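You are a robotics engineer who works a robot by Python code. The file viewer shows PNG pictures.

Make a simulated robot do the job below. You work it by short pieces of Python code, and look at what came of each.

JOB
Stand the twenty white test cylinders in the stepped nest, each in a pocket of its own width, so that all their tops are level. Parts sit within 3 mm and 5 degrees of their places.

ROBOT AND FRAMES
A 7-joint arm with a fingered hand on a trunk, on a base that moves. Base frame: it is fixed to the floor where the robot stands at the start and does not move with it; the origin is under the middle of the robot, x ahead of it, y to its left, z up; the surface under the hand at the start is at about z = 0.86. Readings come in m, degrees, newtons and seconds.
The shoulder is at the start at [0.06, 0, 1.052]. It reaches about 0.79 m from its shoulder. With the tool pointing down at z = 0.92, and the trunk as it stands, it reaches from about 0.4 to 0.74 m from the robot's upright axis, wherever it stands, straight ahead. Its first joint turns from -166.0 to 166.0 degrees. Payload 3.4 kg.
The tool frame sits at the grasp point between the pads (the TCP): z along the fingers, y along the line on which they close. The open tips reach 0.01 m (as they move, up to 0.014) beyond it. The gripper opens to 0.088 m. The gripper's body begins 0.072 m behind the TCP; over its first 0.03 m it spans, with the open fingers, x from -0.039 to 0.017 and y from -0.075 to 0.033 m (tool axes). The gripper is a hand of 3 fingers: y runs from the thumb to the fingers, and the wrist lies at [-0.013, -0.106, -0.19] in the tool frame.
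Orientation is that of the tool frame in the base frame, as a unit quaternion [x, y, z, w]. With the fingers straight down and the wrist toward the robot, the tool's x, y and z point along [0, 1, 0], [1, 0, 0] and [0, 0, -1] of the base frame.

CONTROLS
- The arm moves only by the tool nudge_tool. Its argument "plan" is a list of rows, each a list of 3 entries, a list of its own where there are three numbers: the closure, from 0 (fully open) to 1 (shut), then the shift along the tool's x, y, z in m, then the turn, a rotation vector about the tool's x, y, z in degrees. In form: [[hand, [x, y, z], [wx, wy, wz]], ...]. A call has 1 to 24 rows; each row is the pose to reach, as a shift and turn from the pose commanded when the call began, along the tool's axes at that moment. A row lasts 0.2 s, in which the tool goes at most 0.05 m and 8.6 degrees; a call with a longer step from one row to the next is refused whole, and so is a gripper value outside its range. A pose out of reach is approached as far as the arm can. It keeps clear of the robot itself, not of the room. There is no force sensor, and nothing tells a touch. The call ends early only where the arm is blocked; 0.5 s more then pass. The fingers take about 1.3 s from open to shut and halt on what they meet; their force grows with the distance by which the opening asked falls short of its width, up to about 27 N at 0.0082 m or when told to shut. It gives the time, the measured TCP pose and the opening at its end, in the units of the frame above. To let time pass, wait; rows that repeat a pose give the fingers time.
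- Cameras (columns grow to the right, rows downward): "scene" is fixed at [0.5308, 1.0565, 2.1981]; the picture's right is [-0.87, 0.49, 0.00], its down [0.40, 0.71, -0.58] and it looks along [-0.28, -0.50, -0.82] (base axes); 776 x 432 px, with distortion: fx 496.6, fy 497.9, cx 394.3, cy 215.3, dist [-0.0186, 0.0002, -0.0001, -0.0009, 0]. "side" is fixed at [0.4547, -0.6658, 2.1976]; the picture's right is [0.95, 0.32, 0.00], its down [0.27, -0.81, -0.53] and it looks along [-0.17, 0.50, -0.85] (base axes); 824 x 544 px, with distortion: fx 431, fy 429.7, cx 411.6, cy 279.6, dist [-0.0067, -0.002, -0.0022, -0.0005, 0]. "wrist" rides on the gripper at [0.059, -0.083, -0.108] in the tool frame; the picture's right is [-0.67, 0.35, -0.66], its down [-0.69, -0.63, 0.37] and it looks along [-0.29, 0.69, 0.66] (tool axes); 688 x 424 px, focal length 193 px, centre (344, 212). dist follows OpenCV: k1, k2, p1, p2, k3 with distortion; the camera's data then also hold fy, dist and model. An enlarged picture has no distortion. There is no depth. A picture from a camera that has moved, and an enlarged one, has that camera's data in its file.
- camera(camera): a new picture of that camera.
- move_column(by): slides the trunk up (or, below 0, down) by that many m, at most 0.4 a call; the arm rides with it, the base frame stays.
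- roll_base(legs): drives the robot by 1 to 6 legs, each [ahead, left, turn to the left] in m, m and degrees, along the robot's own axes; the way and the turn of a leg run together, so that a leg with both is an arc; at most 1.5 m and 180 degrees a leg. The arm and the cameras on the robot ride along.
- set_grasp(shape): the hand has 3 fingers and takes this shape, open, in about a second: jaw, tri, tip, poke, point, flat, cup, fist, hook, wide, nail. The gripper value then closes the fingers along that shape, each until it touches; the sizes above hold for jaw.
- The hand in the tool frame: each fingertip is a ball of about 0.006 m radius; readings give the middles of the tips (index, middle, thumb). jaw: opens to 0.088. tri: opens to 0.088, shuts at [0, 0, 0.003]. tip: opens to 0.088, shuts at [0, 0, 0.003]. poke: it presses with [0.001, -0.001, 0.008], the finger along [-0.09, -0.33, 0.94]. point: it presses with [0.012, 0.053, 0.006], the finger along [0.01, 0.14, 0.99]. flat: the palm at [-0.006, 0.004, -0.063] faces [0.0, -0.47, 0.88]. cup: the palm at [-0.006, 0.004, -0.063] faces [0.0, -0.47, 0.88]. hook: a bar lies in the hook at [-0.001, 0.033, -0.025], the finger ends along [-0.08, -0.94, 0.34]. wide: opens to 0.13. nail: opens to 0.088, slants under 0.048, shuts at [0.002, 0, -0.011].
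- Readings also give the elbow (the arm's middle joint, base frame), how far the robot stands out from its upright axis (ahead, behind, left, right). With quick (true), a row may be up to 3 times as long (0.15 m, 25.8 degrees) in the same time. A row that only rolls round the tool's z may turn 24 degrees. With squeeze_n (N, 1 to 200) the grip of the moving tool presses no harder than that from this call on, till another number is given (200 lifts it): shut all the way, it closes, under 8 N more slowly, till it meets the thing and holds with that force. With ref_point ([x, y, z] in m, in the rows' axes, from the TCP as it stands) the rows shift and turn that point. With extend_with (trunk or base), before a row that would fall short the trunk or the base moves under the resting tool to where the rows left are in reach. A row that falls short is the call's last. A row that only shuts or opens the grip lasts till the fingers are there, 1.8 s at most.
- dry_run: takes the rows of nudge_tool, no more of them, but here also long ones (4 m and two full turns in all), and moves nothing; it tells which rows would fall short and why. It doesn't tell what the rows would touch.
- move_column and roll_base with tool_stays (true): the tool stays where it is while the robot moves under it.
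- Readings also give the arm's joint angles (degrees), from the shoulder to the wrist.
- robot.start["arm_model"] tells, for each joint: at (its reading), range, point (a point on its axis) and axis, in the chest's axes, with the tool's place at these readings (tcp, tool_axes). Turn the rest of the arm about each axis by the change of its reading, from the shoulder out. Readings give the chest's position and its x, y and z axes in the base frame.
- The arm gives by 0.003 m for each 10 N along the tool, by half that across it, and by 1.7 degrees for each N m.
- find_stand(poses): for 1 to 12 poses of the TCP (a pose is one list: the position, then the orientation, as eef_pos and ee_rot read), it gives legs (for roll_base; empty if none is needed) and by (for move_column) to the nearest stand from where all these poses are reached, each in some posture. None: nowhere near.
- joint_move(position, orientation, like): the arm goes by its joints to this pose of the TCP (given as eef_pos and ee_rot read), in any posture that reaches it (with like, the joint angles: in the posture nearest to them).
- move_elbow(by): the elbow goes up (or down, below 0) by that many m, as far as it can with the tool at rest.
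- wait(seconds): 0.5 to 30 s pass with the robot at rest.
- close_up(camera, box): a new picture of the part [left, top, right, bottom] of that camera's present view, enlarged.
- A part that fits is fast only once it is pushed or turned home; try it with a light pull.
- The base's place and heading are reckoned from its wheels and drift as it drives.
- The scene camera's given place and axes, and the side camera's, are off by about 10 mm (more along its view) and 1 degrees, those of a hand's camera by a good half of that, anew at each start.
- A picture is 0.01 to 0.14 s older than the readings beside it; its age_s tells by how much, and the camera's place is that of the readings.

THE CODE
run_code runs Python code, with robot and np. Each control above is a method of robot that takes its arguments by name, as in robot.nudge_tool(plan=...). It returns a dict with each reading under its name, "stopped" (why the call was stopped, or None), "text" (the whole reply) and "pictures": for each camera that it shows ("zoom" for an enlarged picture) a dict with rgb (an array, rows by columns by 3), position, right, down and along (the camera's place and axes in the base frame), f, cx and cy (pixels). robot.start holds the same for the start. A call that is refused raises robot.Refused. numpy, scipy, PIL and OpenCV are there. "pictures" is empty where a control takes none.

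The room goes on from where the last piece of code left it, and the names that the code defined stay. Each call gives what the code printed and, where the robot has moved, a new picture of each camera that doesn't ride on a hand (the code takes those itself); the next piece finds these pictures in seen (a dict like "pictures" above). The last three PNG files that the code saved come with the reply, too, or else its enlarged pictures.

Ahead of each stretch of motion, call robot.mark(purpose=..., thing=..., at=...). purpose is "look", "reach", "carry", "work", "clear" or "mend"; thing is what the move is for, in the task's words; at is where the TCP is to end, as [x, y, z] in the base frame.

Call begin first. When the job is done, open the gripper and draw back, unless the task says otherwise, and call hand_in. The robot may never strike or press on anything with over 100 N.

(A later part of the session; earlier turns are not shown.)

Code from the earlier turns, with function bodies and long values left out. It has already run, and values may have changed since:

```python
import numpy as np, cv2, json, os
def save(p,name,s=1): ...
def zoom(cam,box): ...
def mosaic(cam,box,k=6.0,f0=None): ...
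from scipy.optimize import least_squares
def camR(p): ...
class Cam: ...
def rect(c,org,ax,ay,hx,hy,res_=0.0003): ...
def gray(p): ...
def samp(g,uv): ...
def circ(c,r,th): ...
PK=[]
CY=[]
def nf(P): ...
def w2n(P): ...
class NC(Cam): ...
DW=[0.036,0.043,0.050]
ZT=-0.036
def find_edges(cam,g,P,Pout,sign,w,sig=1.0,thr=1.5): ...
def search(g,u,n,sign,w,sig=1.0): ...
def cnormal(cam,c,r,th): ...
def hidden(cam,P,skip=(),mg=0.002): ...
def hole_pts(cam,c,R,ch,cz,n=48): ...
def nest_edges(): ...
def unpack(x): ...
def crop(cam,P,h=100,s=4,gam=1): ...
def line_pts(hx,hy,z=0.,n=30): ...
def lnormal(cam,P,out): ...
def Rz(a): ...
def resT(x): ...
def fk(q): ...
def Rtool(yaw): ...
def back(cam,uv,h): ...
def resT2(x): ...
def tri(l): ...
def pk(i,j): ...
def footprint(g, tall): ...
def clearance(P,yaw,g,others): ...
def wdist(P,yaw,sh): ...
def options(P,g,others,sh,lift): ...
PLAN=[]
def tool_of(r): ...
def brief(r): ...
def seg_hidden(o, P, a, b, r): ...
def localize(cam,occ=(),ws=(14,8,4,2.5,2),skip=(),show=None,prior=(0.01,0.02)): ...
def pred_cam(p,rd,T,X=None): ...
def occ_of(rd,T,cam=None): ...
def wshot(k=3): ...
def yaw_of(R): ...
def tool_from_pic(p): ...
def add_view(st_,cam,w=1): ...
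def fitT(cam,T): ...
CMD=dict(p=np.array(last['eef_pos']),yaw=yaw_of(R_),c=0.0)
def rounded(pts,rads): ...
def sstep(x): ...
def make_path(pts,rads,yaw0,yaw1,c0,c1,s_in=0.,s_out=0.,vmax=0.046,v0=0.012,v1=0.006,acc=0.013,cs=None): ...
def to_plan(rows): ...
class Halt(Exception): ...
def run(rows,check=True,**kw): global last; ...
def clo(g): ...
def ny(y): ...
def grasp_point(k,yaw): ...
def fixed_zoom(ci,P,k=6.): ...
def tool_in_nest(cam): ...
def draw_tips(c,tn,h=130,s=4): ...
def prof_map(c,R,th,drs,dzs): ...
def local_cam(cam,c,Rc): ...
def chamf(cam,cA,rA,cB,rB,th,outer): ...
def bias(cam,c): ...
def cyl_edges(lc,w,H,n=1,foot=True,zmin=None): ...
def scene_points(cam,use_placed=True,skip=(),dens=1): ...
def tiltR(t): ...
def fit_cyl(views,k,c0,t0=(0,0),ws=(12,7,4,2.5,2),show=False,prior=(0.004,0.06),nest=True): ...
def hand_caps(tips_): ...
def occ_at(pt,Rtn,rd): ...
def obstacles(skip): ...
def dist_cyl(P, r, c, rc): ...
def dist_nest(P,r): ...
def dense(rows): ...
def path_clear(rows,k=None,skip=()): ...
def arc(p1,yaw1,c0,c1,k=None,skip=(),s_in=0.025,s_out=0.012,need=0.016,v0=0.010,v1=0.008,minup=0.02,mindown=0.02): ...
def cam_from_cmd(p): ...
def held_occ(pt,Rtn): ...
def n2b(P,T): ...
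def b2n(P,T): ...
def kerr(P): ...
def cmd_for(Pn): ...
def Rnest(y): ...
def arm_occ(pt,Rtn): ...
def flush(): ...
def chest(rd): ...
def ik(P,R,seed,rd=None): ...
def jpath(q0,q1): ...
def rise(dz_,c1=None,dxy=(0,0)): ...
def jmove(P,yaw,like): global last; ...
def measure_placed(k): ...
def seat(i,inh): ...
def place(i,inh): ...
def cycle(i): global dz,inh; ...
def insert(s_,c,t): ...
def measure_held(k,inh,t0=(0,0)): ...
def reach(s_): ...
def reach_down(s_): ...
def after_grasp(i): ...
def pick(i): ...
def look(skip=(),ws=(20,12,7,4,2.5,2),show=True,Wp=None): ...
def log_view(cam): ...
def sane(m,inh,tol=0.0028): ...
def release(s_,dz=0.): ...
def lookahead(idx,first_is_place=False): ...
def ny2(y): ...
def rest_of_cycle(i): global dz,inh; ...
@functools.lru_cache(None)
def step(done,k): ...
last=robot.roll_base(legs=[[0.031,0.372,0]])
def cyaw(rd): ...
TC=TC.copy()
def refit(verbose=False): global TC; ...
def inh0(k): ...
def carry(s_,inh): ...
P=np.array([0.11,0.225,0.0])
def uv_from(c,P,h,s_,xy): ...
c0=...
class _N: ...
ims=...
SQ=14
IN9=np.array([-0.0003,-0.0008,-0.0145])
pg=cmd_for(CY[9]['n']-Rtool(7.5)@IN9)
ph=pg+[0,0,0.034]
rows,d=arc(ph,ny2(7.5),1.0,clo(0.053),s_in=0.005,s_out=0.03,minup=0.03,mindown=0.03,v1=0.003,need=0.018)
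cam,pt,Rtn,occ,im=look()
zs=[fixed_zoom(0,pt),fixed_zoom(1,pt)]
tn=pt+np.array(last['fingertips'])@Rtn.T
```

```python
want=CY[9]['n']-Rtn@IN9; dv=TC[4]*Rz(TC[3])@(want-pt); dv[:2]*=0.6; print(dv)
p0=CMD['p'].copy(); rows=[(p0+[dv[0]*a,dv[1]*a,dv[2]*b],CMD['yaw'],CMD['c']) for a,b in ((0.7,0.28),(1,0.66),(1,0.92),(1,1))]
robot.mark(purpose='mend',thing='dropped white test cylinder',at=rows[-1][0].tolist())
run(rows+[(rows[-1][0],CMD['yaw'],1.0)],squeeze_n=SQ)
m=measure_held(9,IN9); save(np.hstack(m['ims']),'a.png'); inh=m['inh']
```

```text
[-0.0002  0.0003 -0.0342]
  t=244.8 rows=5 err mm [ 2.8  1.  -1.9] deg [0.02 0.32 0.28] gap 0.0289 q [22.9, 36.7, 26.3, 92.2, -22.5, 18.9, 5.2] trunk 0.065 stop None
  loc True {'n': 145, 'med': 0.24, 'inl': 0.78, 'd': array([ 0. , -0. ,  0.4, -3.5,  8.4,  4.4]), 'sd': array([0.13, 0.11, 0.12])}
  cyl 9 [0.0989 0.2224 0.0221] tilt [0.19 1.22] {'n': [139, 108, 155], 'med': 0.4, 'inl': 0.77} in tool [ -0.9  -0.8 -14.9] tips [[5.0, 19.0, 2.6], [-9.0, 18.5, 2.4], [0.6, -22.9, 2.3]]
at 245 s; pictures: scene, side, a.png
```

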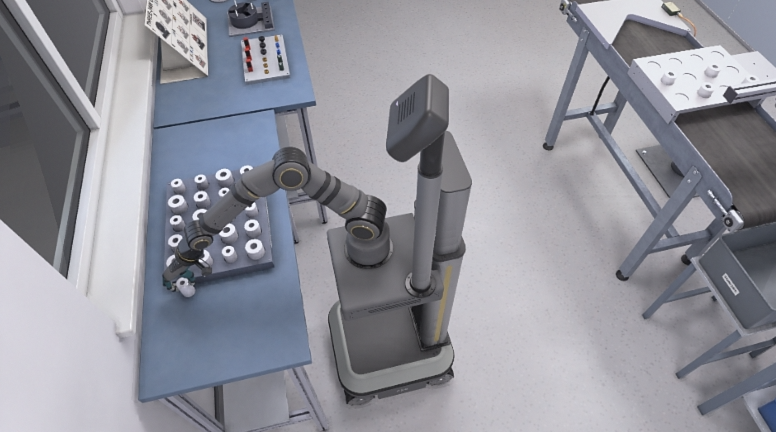

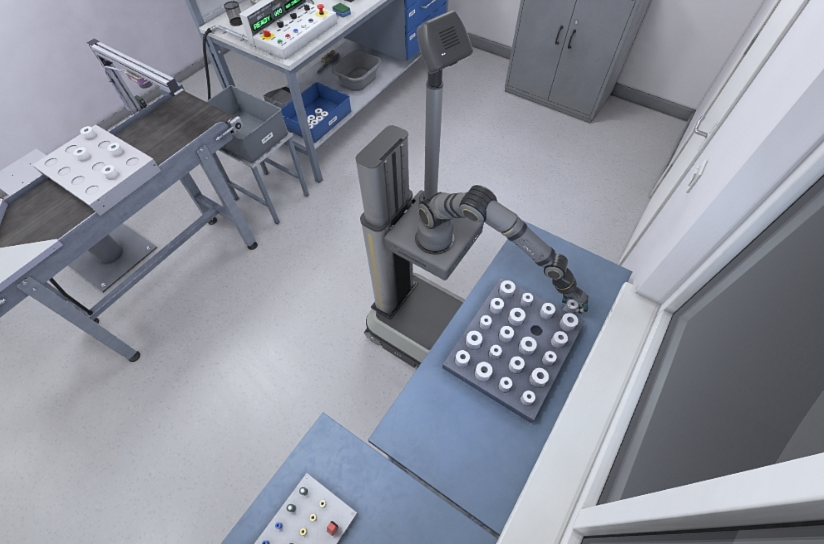

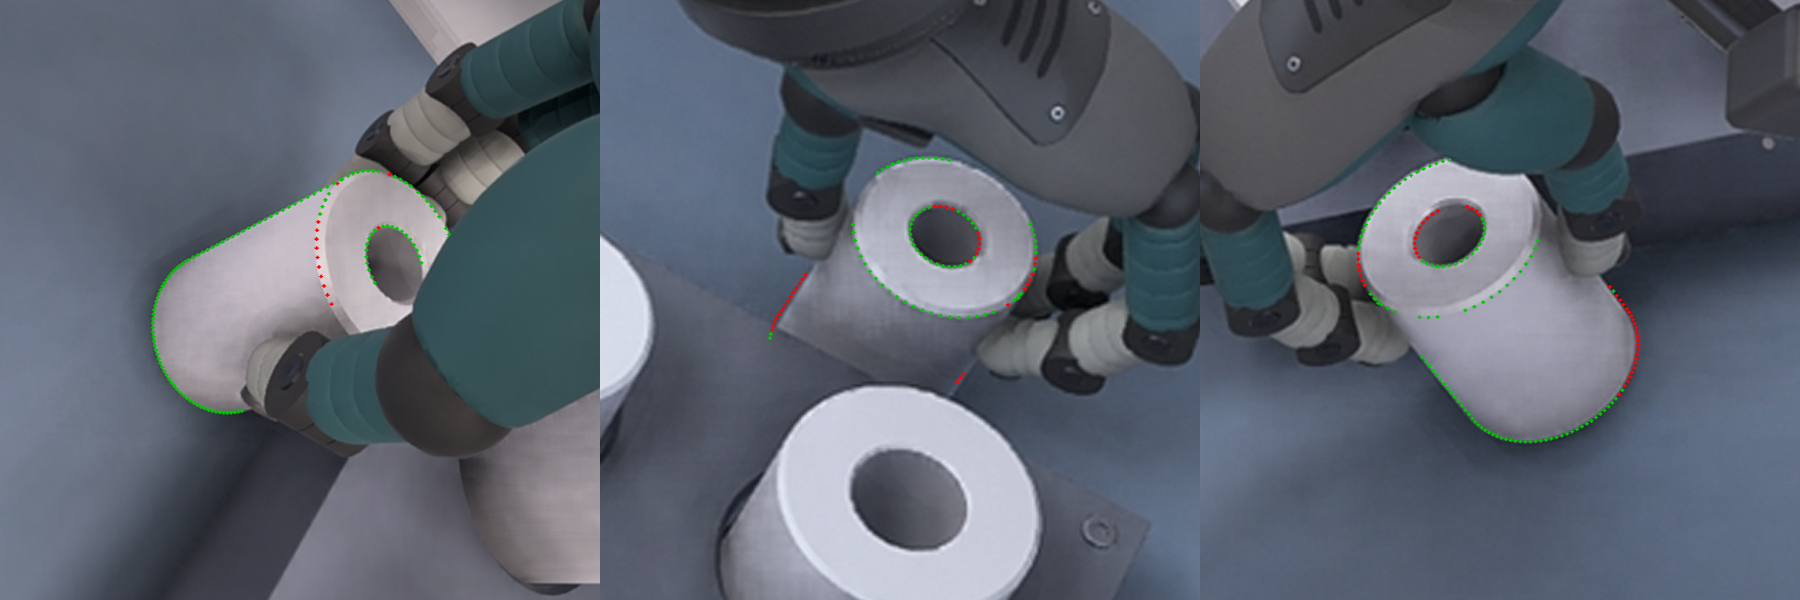

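```python
try: dz=place(19,inh)
finally: flush()
```

```text
place 19 cyl 9 -> (1, 1)
  carry clearance 0.0076 apex 1.002
  t=247.5 rows=10 err mm [ 3.3  0.3 -1.3] deg [0.19 0.13 0.14] gap 0.0276 q [46.0, 24.4, 30.9, 102.1, -11.4, 20.7, -4.4] trunk 0.065 stop None
  loc True {'n': 860, 'med': 0.31, 'inl': 0.83, 'd': array([-0.2, -1. , -1.2,  2.9,  3.2, -0.8]), 'sd': array([0.03, 0.02, 0.02])}
  cyl 9 [0.0374 0.0765 0.0682] tilt [0.06 0.54] {'n': [132, 135, 160], 'med': 0.27, 'inl': 0.93} in tool [ -0.7  -1.3 -14.8] tips [[5.8, 18.4, 3.3], [-10.1, 18.6, 3.5], [0.2, -23.3, 2.9]]
  foot-pocket [-1.6 -0.4 10.2]
  arm err [-0.6 -0.7 -1.7]
  t=249.2 rows=5 err mm [7.6 1.1 6.5] deg [-0.16 -0.38  0.14] gap 0.0141 q [43.1, 27.4, 27.9, 102.8, -13.3, 16.2, -2.8] trunk 0.065 stop None
  loc True {'n': 650, 'med': 0.38, 'inl': 0.71, 'd': array([ 1.6,  1.2,  5.4,  1. , -6.9,  0.1]), 'sd': array([0.02, 0.02, 0.02])}
  cyl 9 [0.0447 0.0755 0.0451] tilt [ 7.33 13.71] {'n': [17, 23, 10], 'med': 0.76, 'inl': 0.52} in tool [ -3.4   2.4 -17. ] tips [[4.7, 9.0, 3.2], [-9.1, 10.4, 2.1], [3.8, 0.9, -3.9]]
  seated off [ 6.2 -1.5  8.7]
Traceback (most recent call last):
  File "code50", line 2, in <module>
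    try: dz=place(19,inh)
            ~~~~~^^^^^^^^
  File "code31", line 24, in place
    s_=PLAN[i]; p=PK[s_['p']]; print('place',i,'cyl',s_['k'],'->',(p['i'],p['j'])); carry(s_,inh); return seat(i,inh)
                                                                                                          ~~~~^^^^^^^
  File "code31", line 19, in seat
    m2=measure_held(k,m['inh']); PICS.append(m2['pic']); off=m2['c']-p['n']-[0,0,ZTOP]; print('  seated off',(off*1000).round(1)); sane(m2,m['inh'])
                                                                                                                                   ~~~~^^^^^^^^^^^^^
  File "code34", line 13, in sane
    if m['info']['inl']<(0.6 if m['cam'].good else 0.4) or sum(m['info']['n'])<100 or np.abs(m['inh']-inh).max()>tol or np.degrees(np.linalg.norm(m['t']))>3.2: raise Halt('doubtful measurement')
                                                                                                                                                                ^^^^^^^^^^^^^^^^^^^^^^^^^^^^^^^^^^
Halt: doubtful measurement
at 249 s; pictures: scene, side, pics.png
```

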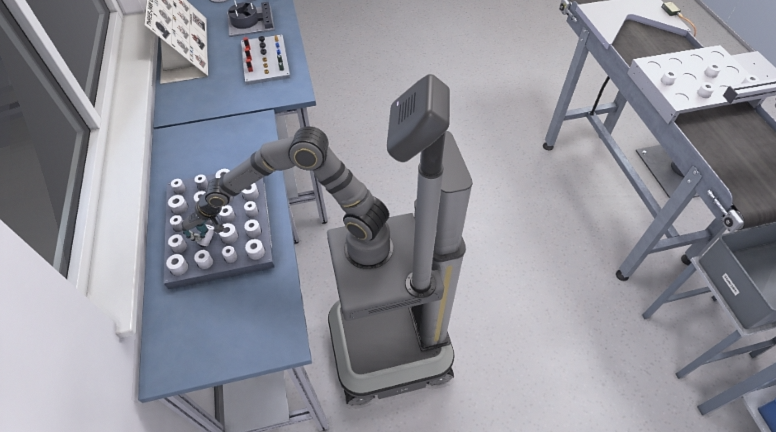

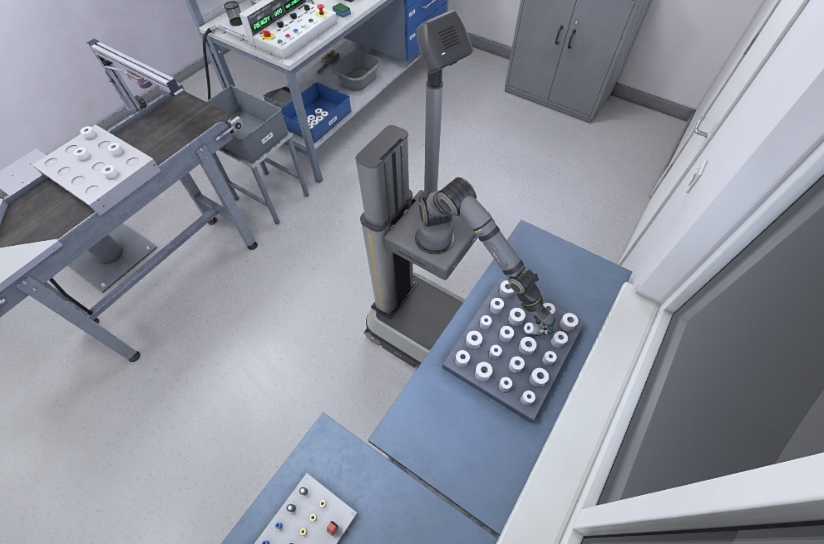

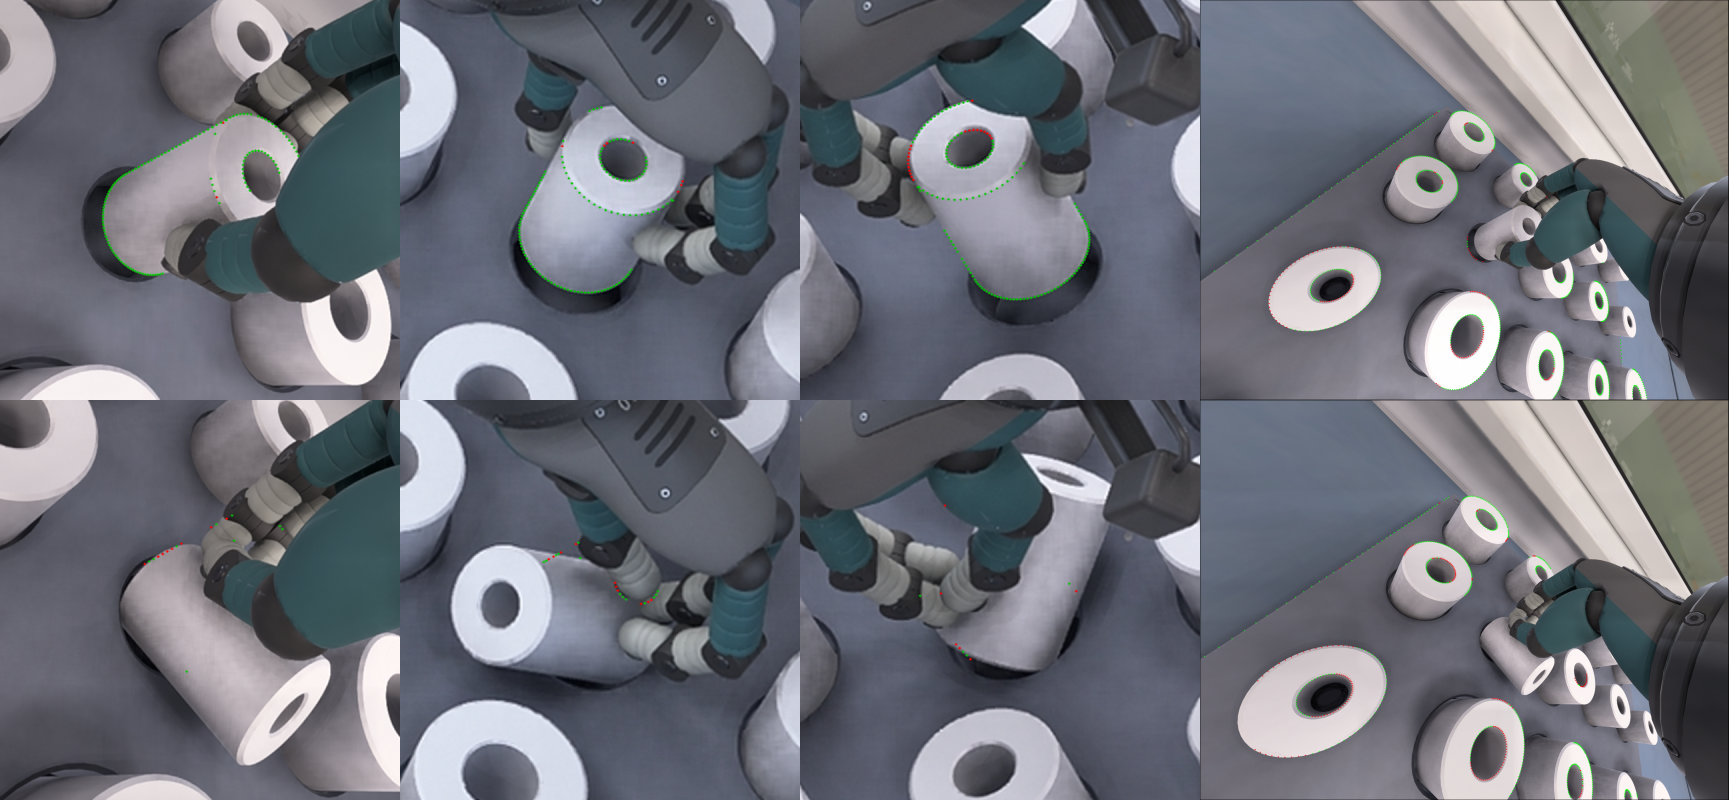

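```python
P=PK[6]['n']+[0,0,0.02]; zs=[fixed_zoom(0,P),fixed_zoom(1,P)]
cam,pt,Rtn,occ,im=look(skip=(9,)); print(pt,Rtn)
W5=cam.on(mosaic('wrist',[240,170,400,310],k=5))
save(np.hstack([crop(zs[0],P,110,4),crop(zs[1],P,110,4)]),'a.png'); save(crop(W5,P,330,2),'b.png')
print([c.proj(P).astype(int) for c in zs+[W5]]); print(last['text'])
```

```text
loc True {'n': 650, 'med': 0.38, 'inl': 0.71, 'd': array([ 1.6,  1.2,  5.4,  1. , -7. ,  0.1]), 'sd': array([0.02, 0.02, 0.02])}
[0.0429 0.0791 0.0281] [[ 0.1304  0.9914  0.007 ]
 [ 0.9915 -0.1304  0.001 ]
 [ 0.0019  0.0068 -1.    ]]
[array([409, 269]), array([390, 217]), array([453, 403])]
clock: 249.2
eef_pos: [0.6446, 0.0424, 0.9238]
ee_rot: [0.833, 0.553, 0.002, 0.003]
finger_gap: 0.0141
shape: jaw
fingertips: [[0.0047, 0.009, 0.0032], [-0.0091, 0.0104, 0.0021], [0.0038, 0.0009, -0.0039]]
joint angles: [43.1, 27.4, 27.9, 102.8, -13.3, 16.2, -2.8]
elbow: [0.2954, 0.1883, 1.2704]
joints allow a turn about the tool's z of: [130.0, -100.0]
trunk travel left (down, up): [-0.525, 0.065]
robot x, y, heading: [0.1476, 0.3189, -15.2]
stands out: [0.595, 0.271, 0.27, 0.251]
chest position: [0.1479, 0.3204, 1.0524]
chest axes: [[0.9649, -0.2626, 0.0007], [0.2626, 0.9649, -0.001], [-0.0004, 0.0011, 1.0]]
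at 249 s; pictures: a.png, b.png
```

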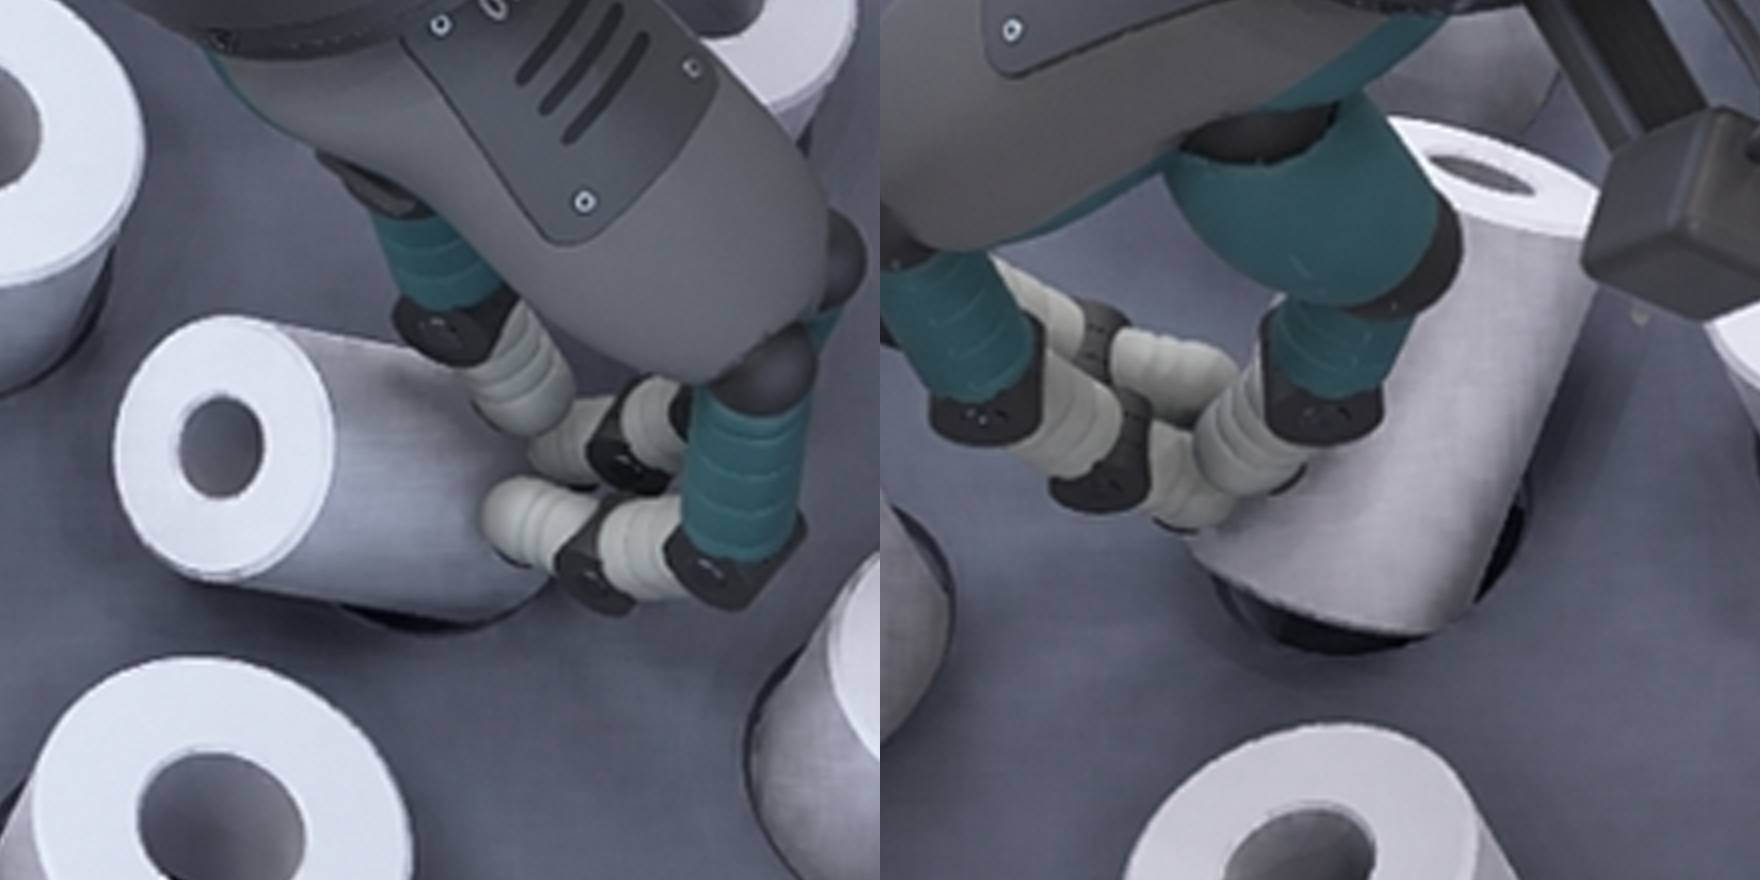

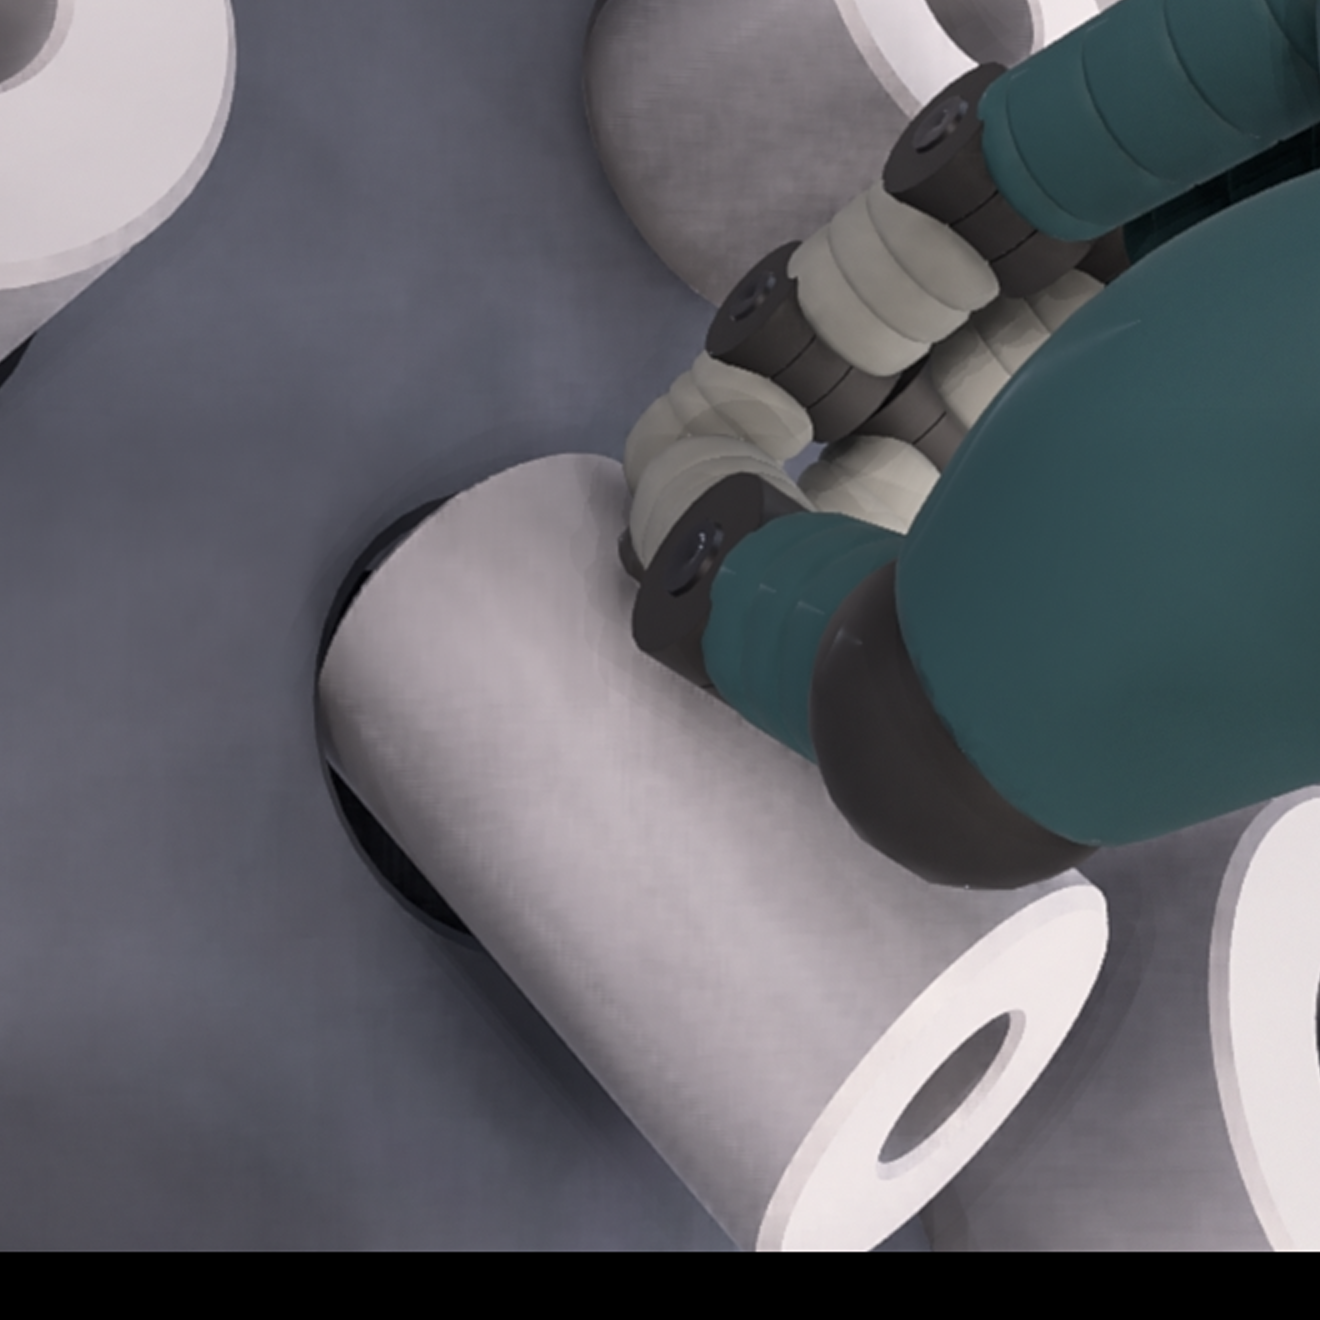

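```python
c0=tri([(zs[0],uv_from(zs[0],P,110,4,(218,445))),(zs[1],uv_from(zs[1],P,110,4,(1481-880,172))),(W5,uv_from(W5,P,330,2,(951,1093)))]); print(c0)
ax=c0-np.array([0.045,0.083,0.003]); ax/=np.linalg.norm(ax); rv=np.cross([0,0,1],ax); rv=rv/np.linalg.norm(rv)*np.arccos(ax[2]); print(ax,np.degrees(rv))
vs=[(cam,occ)]+[(z,occ) for z in zs]; t=rv[:2]; c=c0
for rep in range(3): c,t,info,ims=fit_cyl(vs,9,c,t,show=True,ws=(24,16,10,6,3,2),prior=(0.001,0.15))
ax=tiltR(t)[:,2]; b=c-ax*0.058; print('top',c,'foot',b,'axis',ax,'tilt',np.degrees(np.linalg.norm(t)),'az',np.degrees(np.arctan2(ax[1],ax[0])),info,'pocket',PK[6]['n'],'com',(b+c)/2)
print('tips',pt+np.array(last['fingertips'])@Rtn.T)
save(np.hstack(ims),'a.png')
```

```text
[0.0131 0.0507 0.0356]
[-0.5703 -0.5785  0.5832] [ 38.6892 -38.1385   0.    ]
top [0.0132 0.0507 0.0351] foot [ 0.0448  0.0839 -0.0003] axis [-0.545  -0.5738  0.6112] tilt 52.32016618203542 az -133.5252090236816 {'n': [84, 152, 64], 'med': 0.21, 'inl': 0.89} pocket [0.0385 0.077  0.    ] com [0.029  0.0673 0.0174]
tips [[0.0525 0.0826 0.025 ]
 [0.0521 0.0687 0.026 ]
 [0.0443 0.0828 0.032 ]]
at 249 s; pictures: a.png
```

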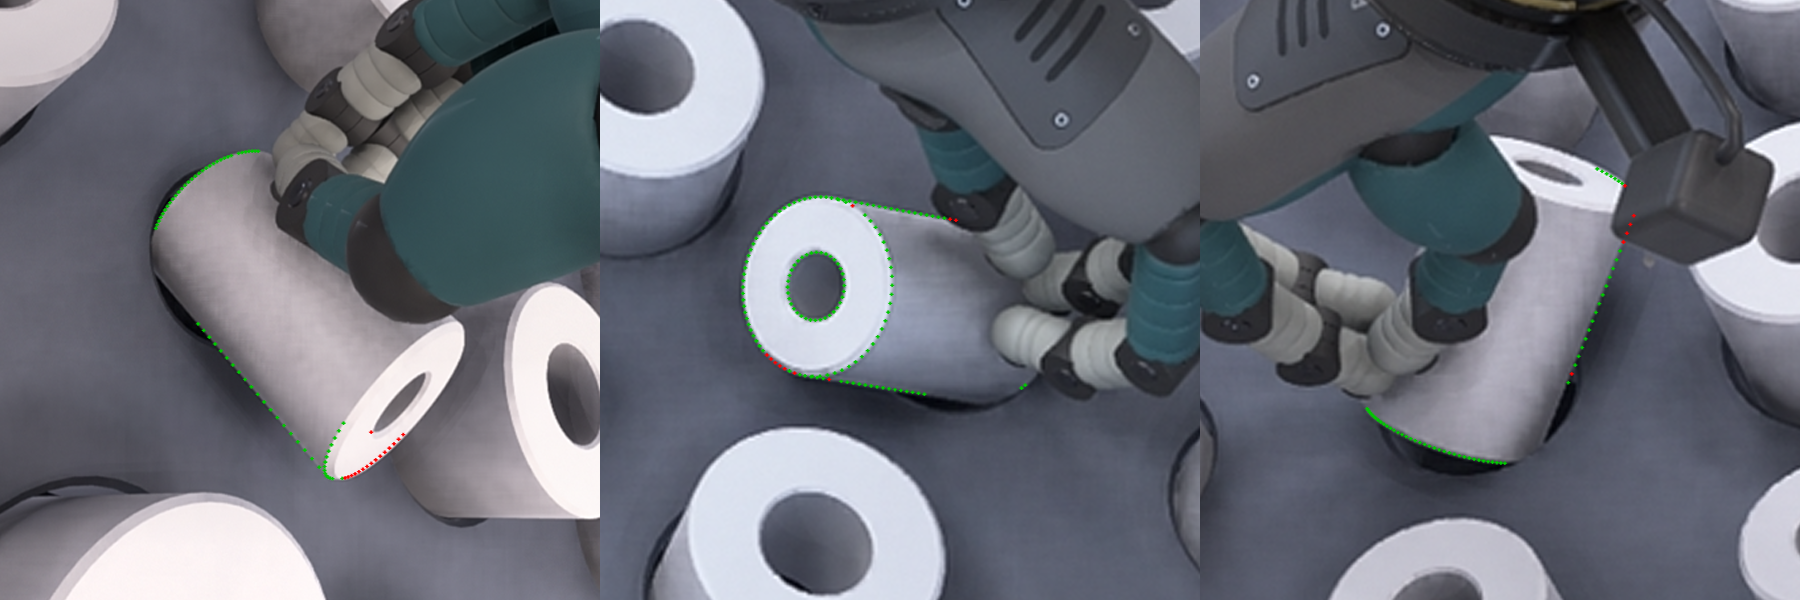

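```python
TIP=dict(c=c.copy(),t=t.copy())
azl=np.degrees(np.arctan2(ax[1],ax[0])); yg=azl+90; G=(b+c)/2
p0=CMD['p'].copy(); ph=cmd_for(G+[0,0,0.068]+Rtool(yg)@[0.002,0,0]); print(yg,G,ph-p0)
y0=CMD['yaw']; y1=ny2(yg); rows=[]
H_=ph[2]-p0[2]
for zz,a,cl_ in ((0.004,0,1),(0.011,0,1),(0.024,0,1),(0.040,0.1,1),(0.052,0.3,0.9),(0.059,0.5,0.76),(0.062,0.7,0.62),(H_,0.88,0.5),(H_,1,clo(0.046))):
    rows.append((np.r_[p0[:2]+(ph-p0)[:2]*a,p0[2]+min(zz,H_)],y0+(y1-y0)*a,cl_))
robot.mark(purpose='mend',thing='tipped white test cylinder',at=ph.tolist())
run(rows)
cam,pt,Rtn,occ,im=look(skip=(9,)); P=PK[6]['n']+[0,0,0.035]; zs=[fixed_zoom(0,P),fixed_zoom(1,P)]
vs=[(cam,occ)]+[(z,occ+arm_occ(pt,Rtn)) for z in zs]
for rep in range(2): c,t,info,ims=fit_cyl(vs,9,c,t,show=True,ws=(16,10,6,3,2),prior=(0.002,0.15))
ax=tiltR(t)[:,2]; b=c-ax*0.058; print('top',c,'foot',b,'tilt',np.degrees(np.linalg.norm(t)),'az',np.degrees(np.arctan2(ax[1],ax[0])),info,last['fingertips'])
save(np.hstack(ims),'a.png')
zh=[fixed_zoom(0,pt+[0,0,0.02]),fixed_zoom(1,pt+[0,0,0.02])]; Wh=cam
save(np.hstack([crop(z,pt+[0,0,0.02],130,3) for z in zh]),'b.png'); save(crop(cam,pt+[0,0,0.01],220,2),'c.png')
```

```text
-43.52520902368161 [0.029  0.0673 0.0174] [-0.0121 -0.006   0.0624]
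  t=251.7 rows=9 err mm [ 4.7  0.9 -1.1] deg [0.22 0.06 0.45] gap 0.0445 q [13.7, 18.2, 1.7, 100.7, -35.1, 33.5, 55.9] trunk 0.065 stop None
  loc True {'n': 889, 'med': 0.3, 'inl': 0.9, 'd': array([-0.8, -0.5, -0.8,  5.1,  2. ,  5.3]), 'sd': array([0.04, 0.03, 0.02])}
top [0.0117 0.0501 0.0232] foot [0.044  0.093  0.0014] tilt 67.88581843281892 az -127.00711339543193 {'n': [42, 77, 37], 'med': 0.45, 'inl': 0.65} [[0.0046, 0.0286, 0.003], [-0.0089, 0.0295, 0.0026], [0.0002, -0.03, 0.0024]]
at 252 s; pictures: scene, side, a.png, b.png, c.png
```

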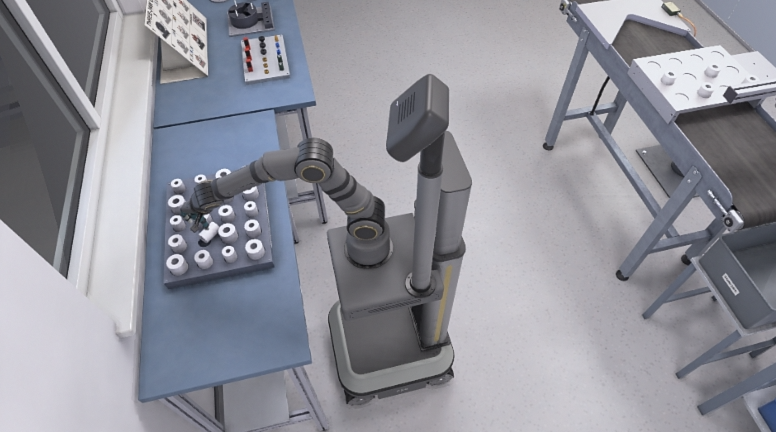

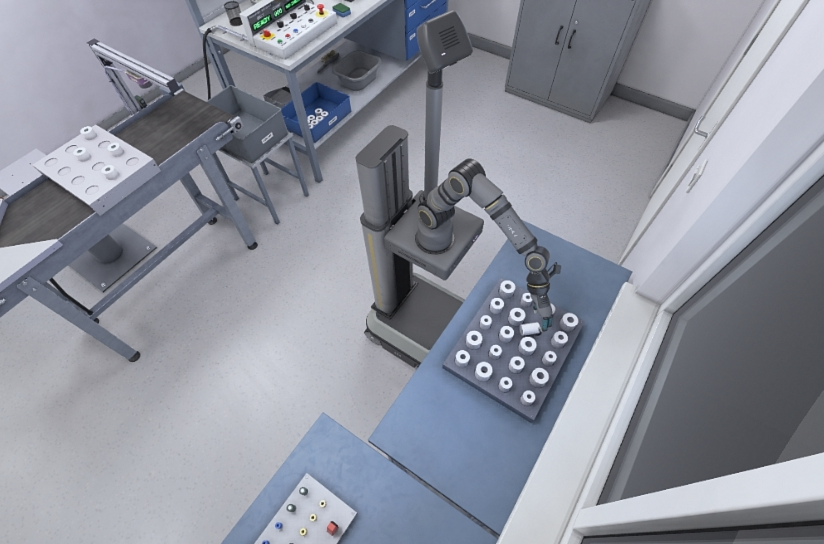

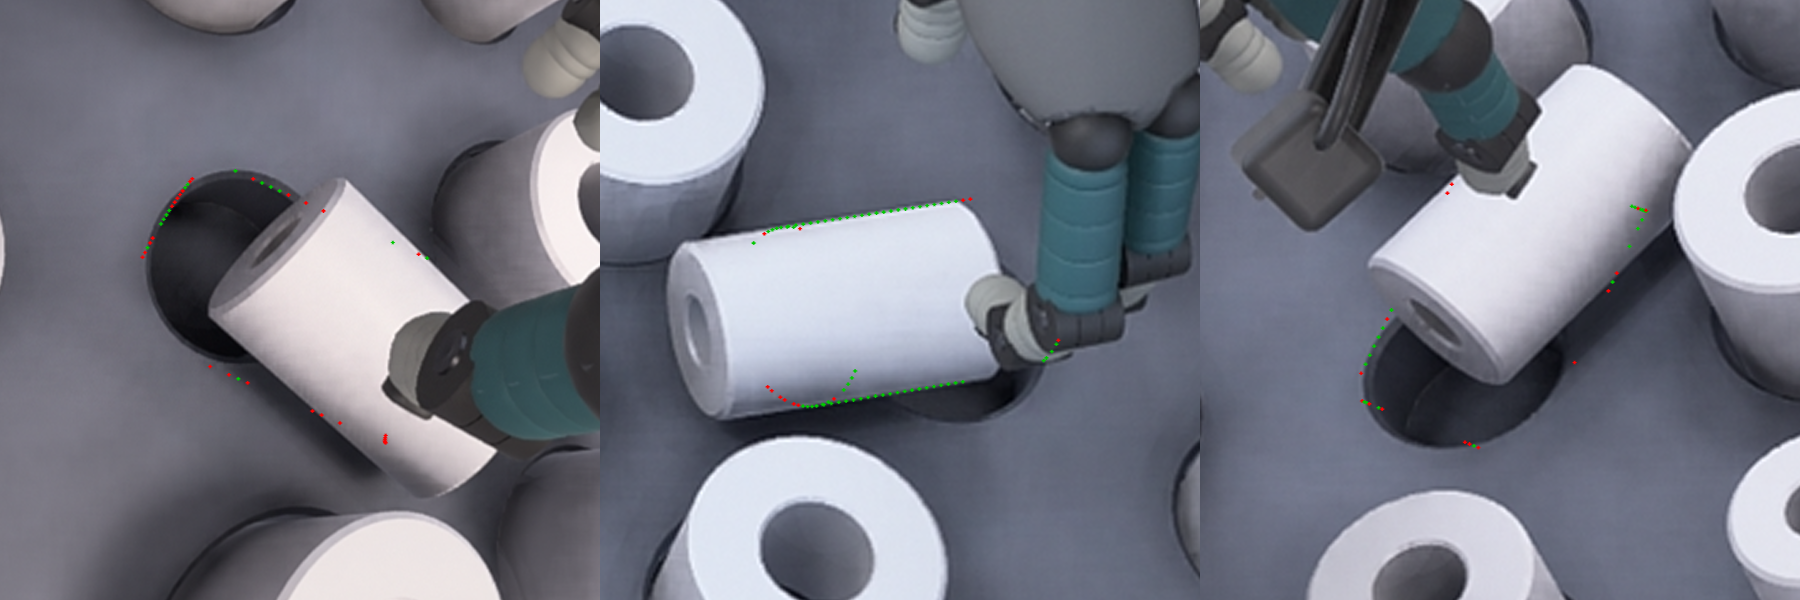

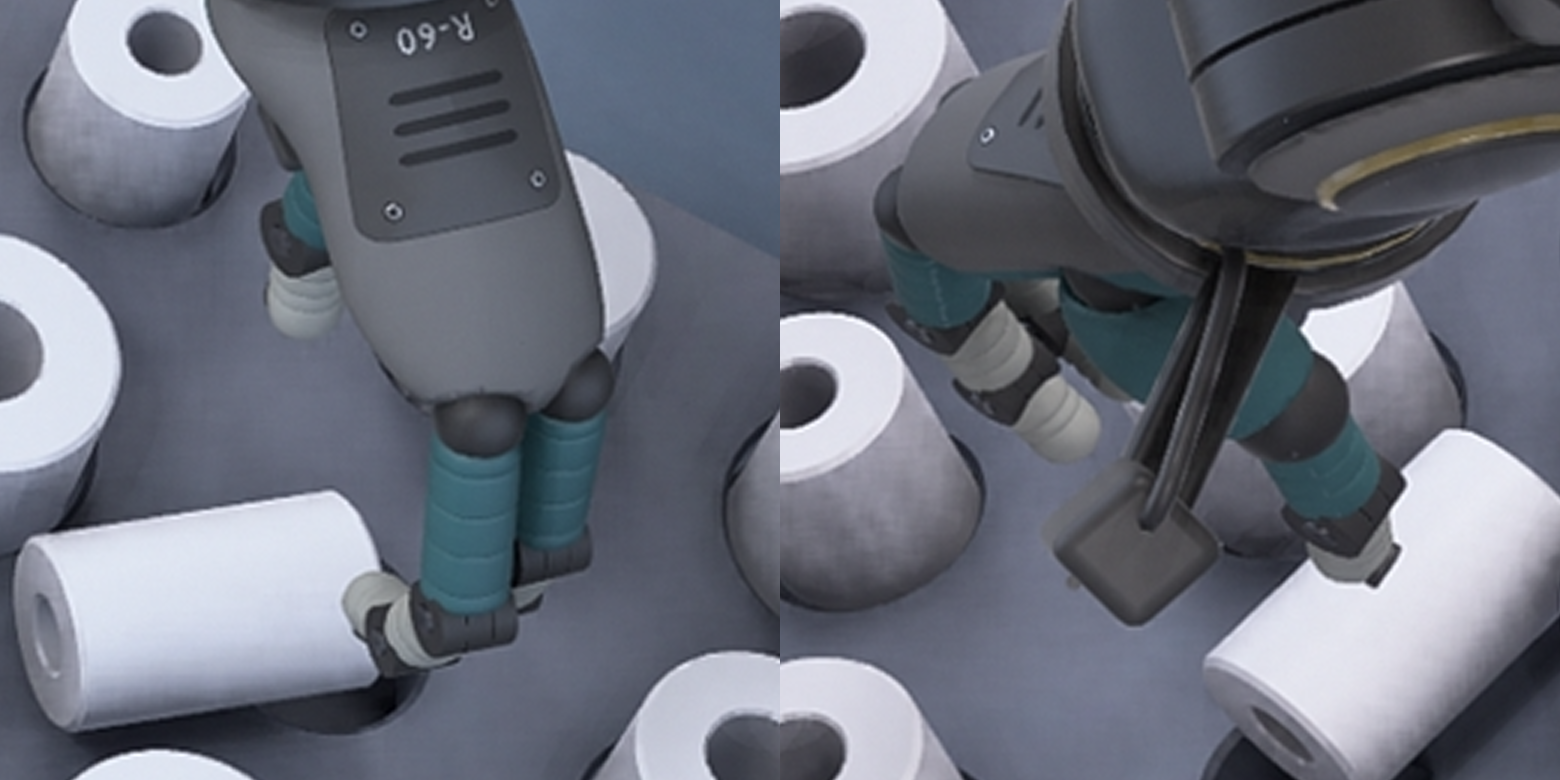

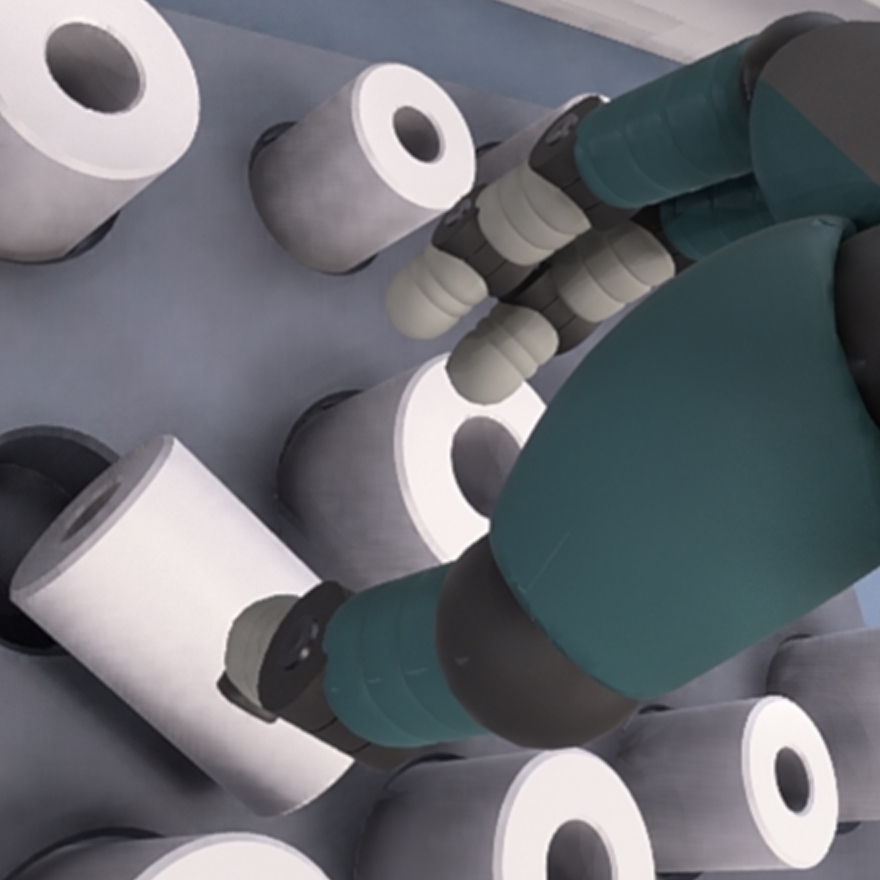

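```python
Pc=pt+[0,0,0.02]
ctop=zh[0].onz(uv_from(zh[0],Pc,130,3,(46,632)),0.018)
cfoot=tri([(zh[1],uv_from(zh[1],Pc,130,3,(495,728))),(cam,uv_from(cam,pt+[0,0,0.01],220,2,(93,507)))]); print(ctop,cfoot,np.linalg.norm(ctop-cfoot))
def fit_free(vs,c,ax,ws=(10,6,3,2)):
    # lying cylinder: fit as seen from whichever end faces each camera
    w_,H=0,0.058; x=np.r_[c,np.arctan2(ax[1],ax[0]),np.arcsin(ax[2])]
    def frame(x,sg):
        a=np.array([np.cos(x[3])*np.cos(x[4]),np.sin(x[3])*np.cos(x[4]),np.sin(x[4])])*sg; u=np.array([-np.sin(x[3]),np.cos(x[3]),0]); return x[:3]+a*H/2,np.array([u,np.cross(a,u),a]).T
    for w in ws:
        O=[]
        for cm,oc in vs:
            g=gray(cm.p); sg=1 if (cm.c-x[:3])@frame(x,1)[1][:,2]>0 else -1; o,Rc=frame(x,sg); lc=local_cam(cm,o,Rc); Pl=[];Q=[];Nn=[]
            for P_,nn,s_g,thr,tag in cyl_edges(lc,w_,H,1.5):
                if tag in 'bn': continue
                q,b_,ok=search(g,lc.proj(P_),nn,-1,w,sig=max(1,w/6)); Pw=P_@Rc.T+o; ok&=(b_>2)&~hidden(cm,Pw,skip=(9,))
                for a_,b2,r_ in oc: ok&=~seg_hidden(cm.c,Pw,a_,b2,r_)
                Pl.append(P_[ok]);Q.append(q[ok]);Nn.append(nn[ok])
            O.append((cm,sg,np.vstack(Pl),np.vstack(Q),np.vstack(Nn)))
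        f=lambda x: np.concatenate([((cm.proj(P_@frame(x,sg)[1].T+frame(x,sg)[0])-Q)*Nn).sum(1) for cm,sg,P_,Q,Nn in O])
        s=least_squares(f,x,loss='cauchy',f_scale=max(0.4,w/7),x_scale=[.001]*3+[.02]*2); x=s.x
    ims=[]
    for cm,sg,P_,Q,Nn in O:
        h=int(0.062*cm.f/((x[:3]-cm.c)@cm.R[:,2])); s_=600/(2*h); m_=cm.proj(x[:3]); im=cv2.warpAffine(cm.p['rgb'],np.array([[s_,0,300-m_[0]*s_],[0,s_,300-m_[1]*s_]]),(600,600),flags=cv2.INTER_CUBIC)
        for u in cm.proj(P_@frame(x,sg)[1].T+frame(x,sg)[0]): u=(u-m_)*s_+300; cv2.circle(im,(int(u[0]*16),int(u[1]*16)),20,(0,200,0),-1,cv2.LINE_AA,4)
        ims.append(im)
    return x[:3],frame(x,1)[1][:,2],dict(n=[len(o[2]) for o in O],med=np.median(np.abs(s.fun)).round(2)),ims
a_=ctop-cfoot; a_[2]=0; a_/=np.linalg.norm(a_)
M9,A9,info,ims=fit_free(vs,np.r_[((ctop+cfoot)/2)[:2],0.018],a_); print('mid',M9,'axis',A9,np.degrees(np.arctan2(A9[1],A9[0])),info,'ends',M9+A9*0.029,M9-A9*0.029)
save(np.hstack(ims),'a.png')
for k in (5,2,17): measure_placed(k)
# finger joints in the tool frame
J={'idx DIP':((1000-780,395),(455,212)),'idx PIP':((930-780,333),(562,140))}
for nm,(u1,u2) in J.items():
    X=tri([(zh[1],uv_from(zh[1],Pc,130,3,u1)),(cam,uv_from(cam,pt+[0,0,0.01],220,2,u2))]); print(nm,(Rtn.T@(X-pt)*1000).round(1))
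```

```text
[-0.0037  0.0396  0.018 ] [0.0387 0.0808 0.0235] 0.05934727566454873
mid [0.0178 0.0587 0.0184] axis [-0.7283 -0.6852 -0.0024] -136.74742238119993 {'n': [97, 119, 97], 'med': np.float64(0.23)} ends [-0.0033  0.0388  0.0184] [0.039  0.0786 0.0185]
  placed 5 off mm [-0.  -0.9  0. ] tilt [ 0.2 -0.1] {'n': [157, 12], 'med': 0.12, 'inl': 0.99}
  placed 2 off mm [-0.1 -1.2  0.2] tilt [-0. -0.] {'n': [140, 139], 'med': 0.1, 'inl': 0.98}
  placed 17 off mm [ 0.5 -0.8  0.2] tilt [-0.1 -0.1] {'n': [150, 91], 'med': 0.13, 'inl': 0.98}
idx DIP [ 13.1  31.4 -11.7]
idx PIP [ 14.5  35.2 -30.6]
at 252 s; pictures: a.png
```

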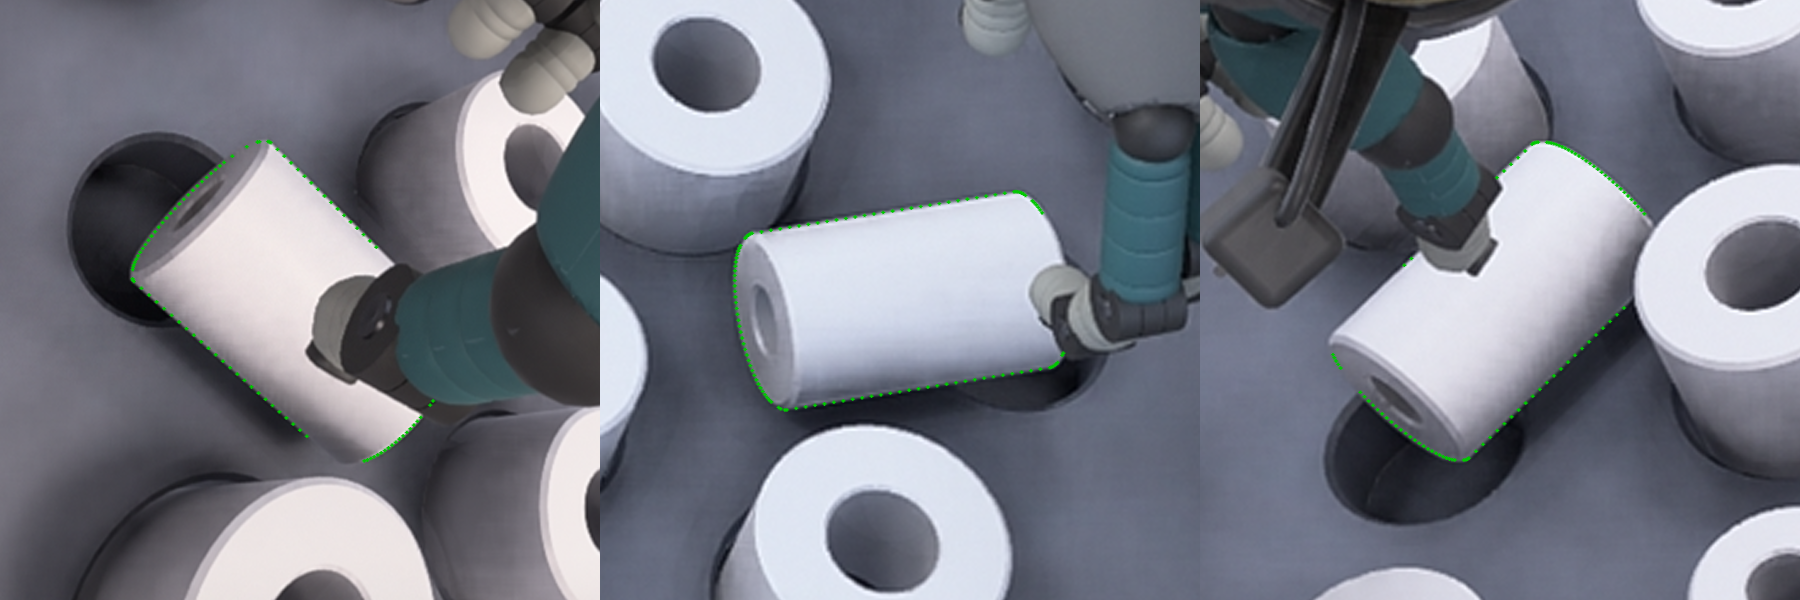

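```python
def finger_spheres(g):
    t=g/2+0.0065; out=[]
    for chain in ([(0.0048,t,0.003,0.0065),(0.0065,t+0.003,-0.0115,0.0088),(0.007,max(t+0.005,0.036),-0.030,0.0098),(0.009,0.025,-0.067,0.010)],
                  [(-0.009,t,0.003,0.0065),(-0.011,t+0.004,-0.011,0.0088),(-0.014,max(t+0.006,0.037),-0.030,0.0098),(-0.013,0.025,-0.067,0.010)],
                  [(0,-t,0.0025,0.0072),(0,-t-0.003,-0.010,0.0092),(0,-0.034,-0.037,0.011),(0,-0.026,-0.073,0.015)]):
        chain=np.array(chain)
        for a_,b_ in zip(chain[:-1],chain[1:]): out+=[a_+(b_-a_)*u for u in np.linspace(0,1,5)]
    out+=[(-0.005,0.01,-0.085,0.026),(-0.008,-0.03,-0.105,0.03),(-0.012,-0.065,-0.135,0.042),(-0.013,-0.106,-0.19,0.052),(0.063,-0.093,-0.118,0.025),(0.035,-0.09,-0.135,0.015)]
    return np.array(out)
def hand_clear(Pn,Rn_,g,skip=(9,)):
    S_=finger_spheres(g); X=Pn+S_[:,:3]@Rn_.T; d={}
    for k,c_ in enumerate(CY):
        if k in skip: continue
        d[k]=(dist_cyl(X,0,c_['n'],DW[c_['w']]/2)-S_[:,3]).min()
    d['nest']=(dist_nest(X,0)-S_[:,3]).min(); d['table']=(X[:,2]-ZT-S_[:,3]).min()
    dh=0.205-X[:,0]; dz_=X[:,2]-0.078; d['sill']=(np.where((dh>0)&(dz_>0),np.hypot(dh,dz_),np.maximum(dh,dz_))-S_[:,3]).min()
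    k=min(d,key=d.get); return round(d[k]*1000,1),k
YG=np.degrees(np.arctan2(A9[1],A9[0]))+90; Ef=M9-A9*0.029
for s_ in (0.011,0.013,0.015,0.018,0.021):
    Pn=Ef+A9*s_; Pn[2]=0.0208; print(s_,[hand_clear(Pn,Rtool(YG),g) for g in (0.046,0.031)])
print(YG,yaw_of(Rtn),pt)
```

```text
0.011 [(np.float64(4.2), 5), (np.float64(6.2), 5)]
0.013 [(np.float64(2.7), 5), (np.float64(4.9), 5)]
0.015 [(np.float64(1.3), 5), (np.float64(3.5), 5)]
0.018 [(np.float64(-0.8), 5), (np.float64(1.6), 5)]
0.021 [(np.float64(-2.9), 5), (np.float64(-0.1), 5)]
-46.747422381199925 -43.2208013951458 [0.0299 0.0689 0.0841]
at 252 s; pictures: none, as the robot has not moved
```

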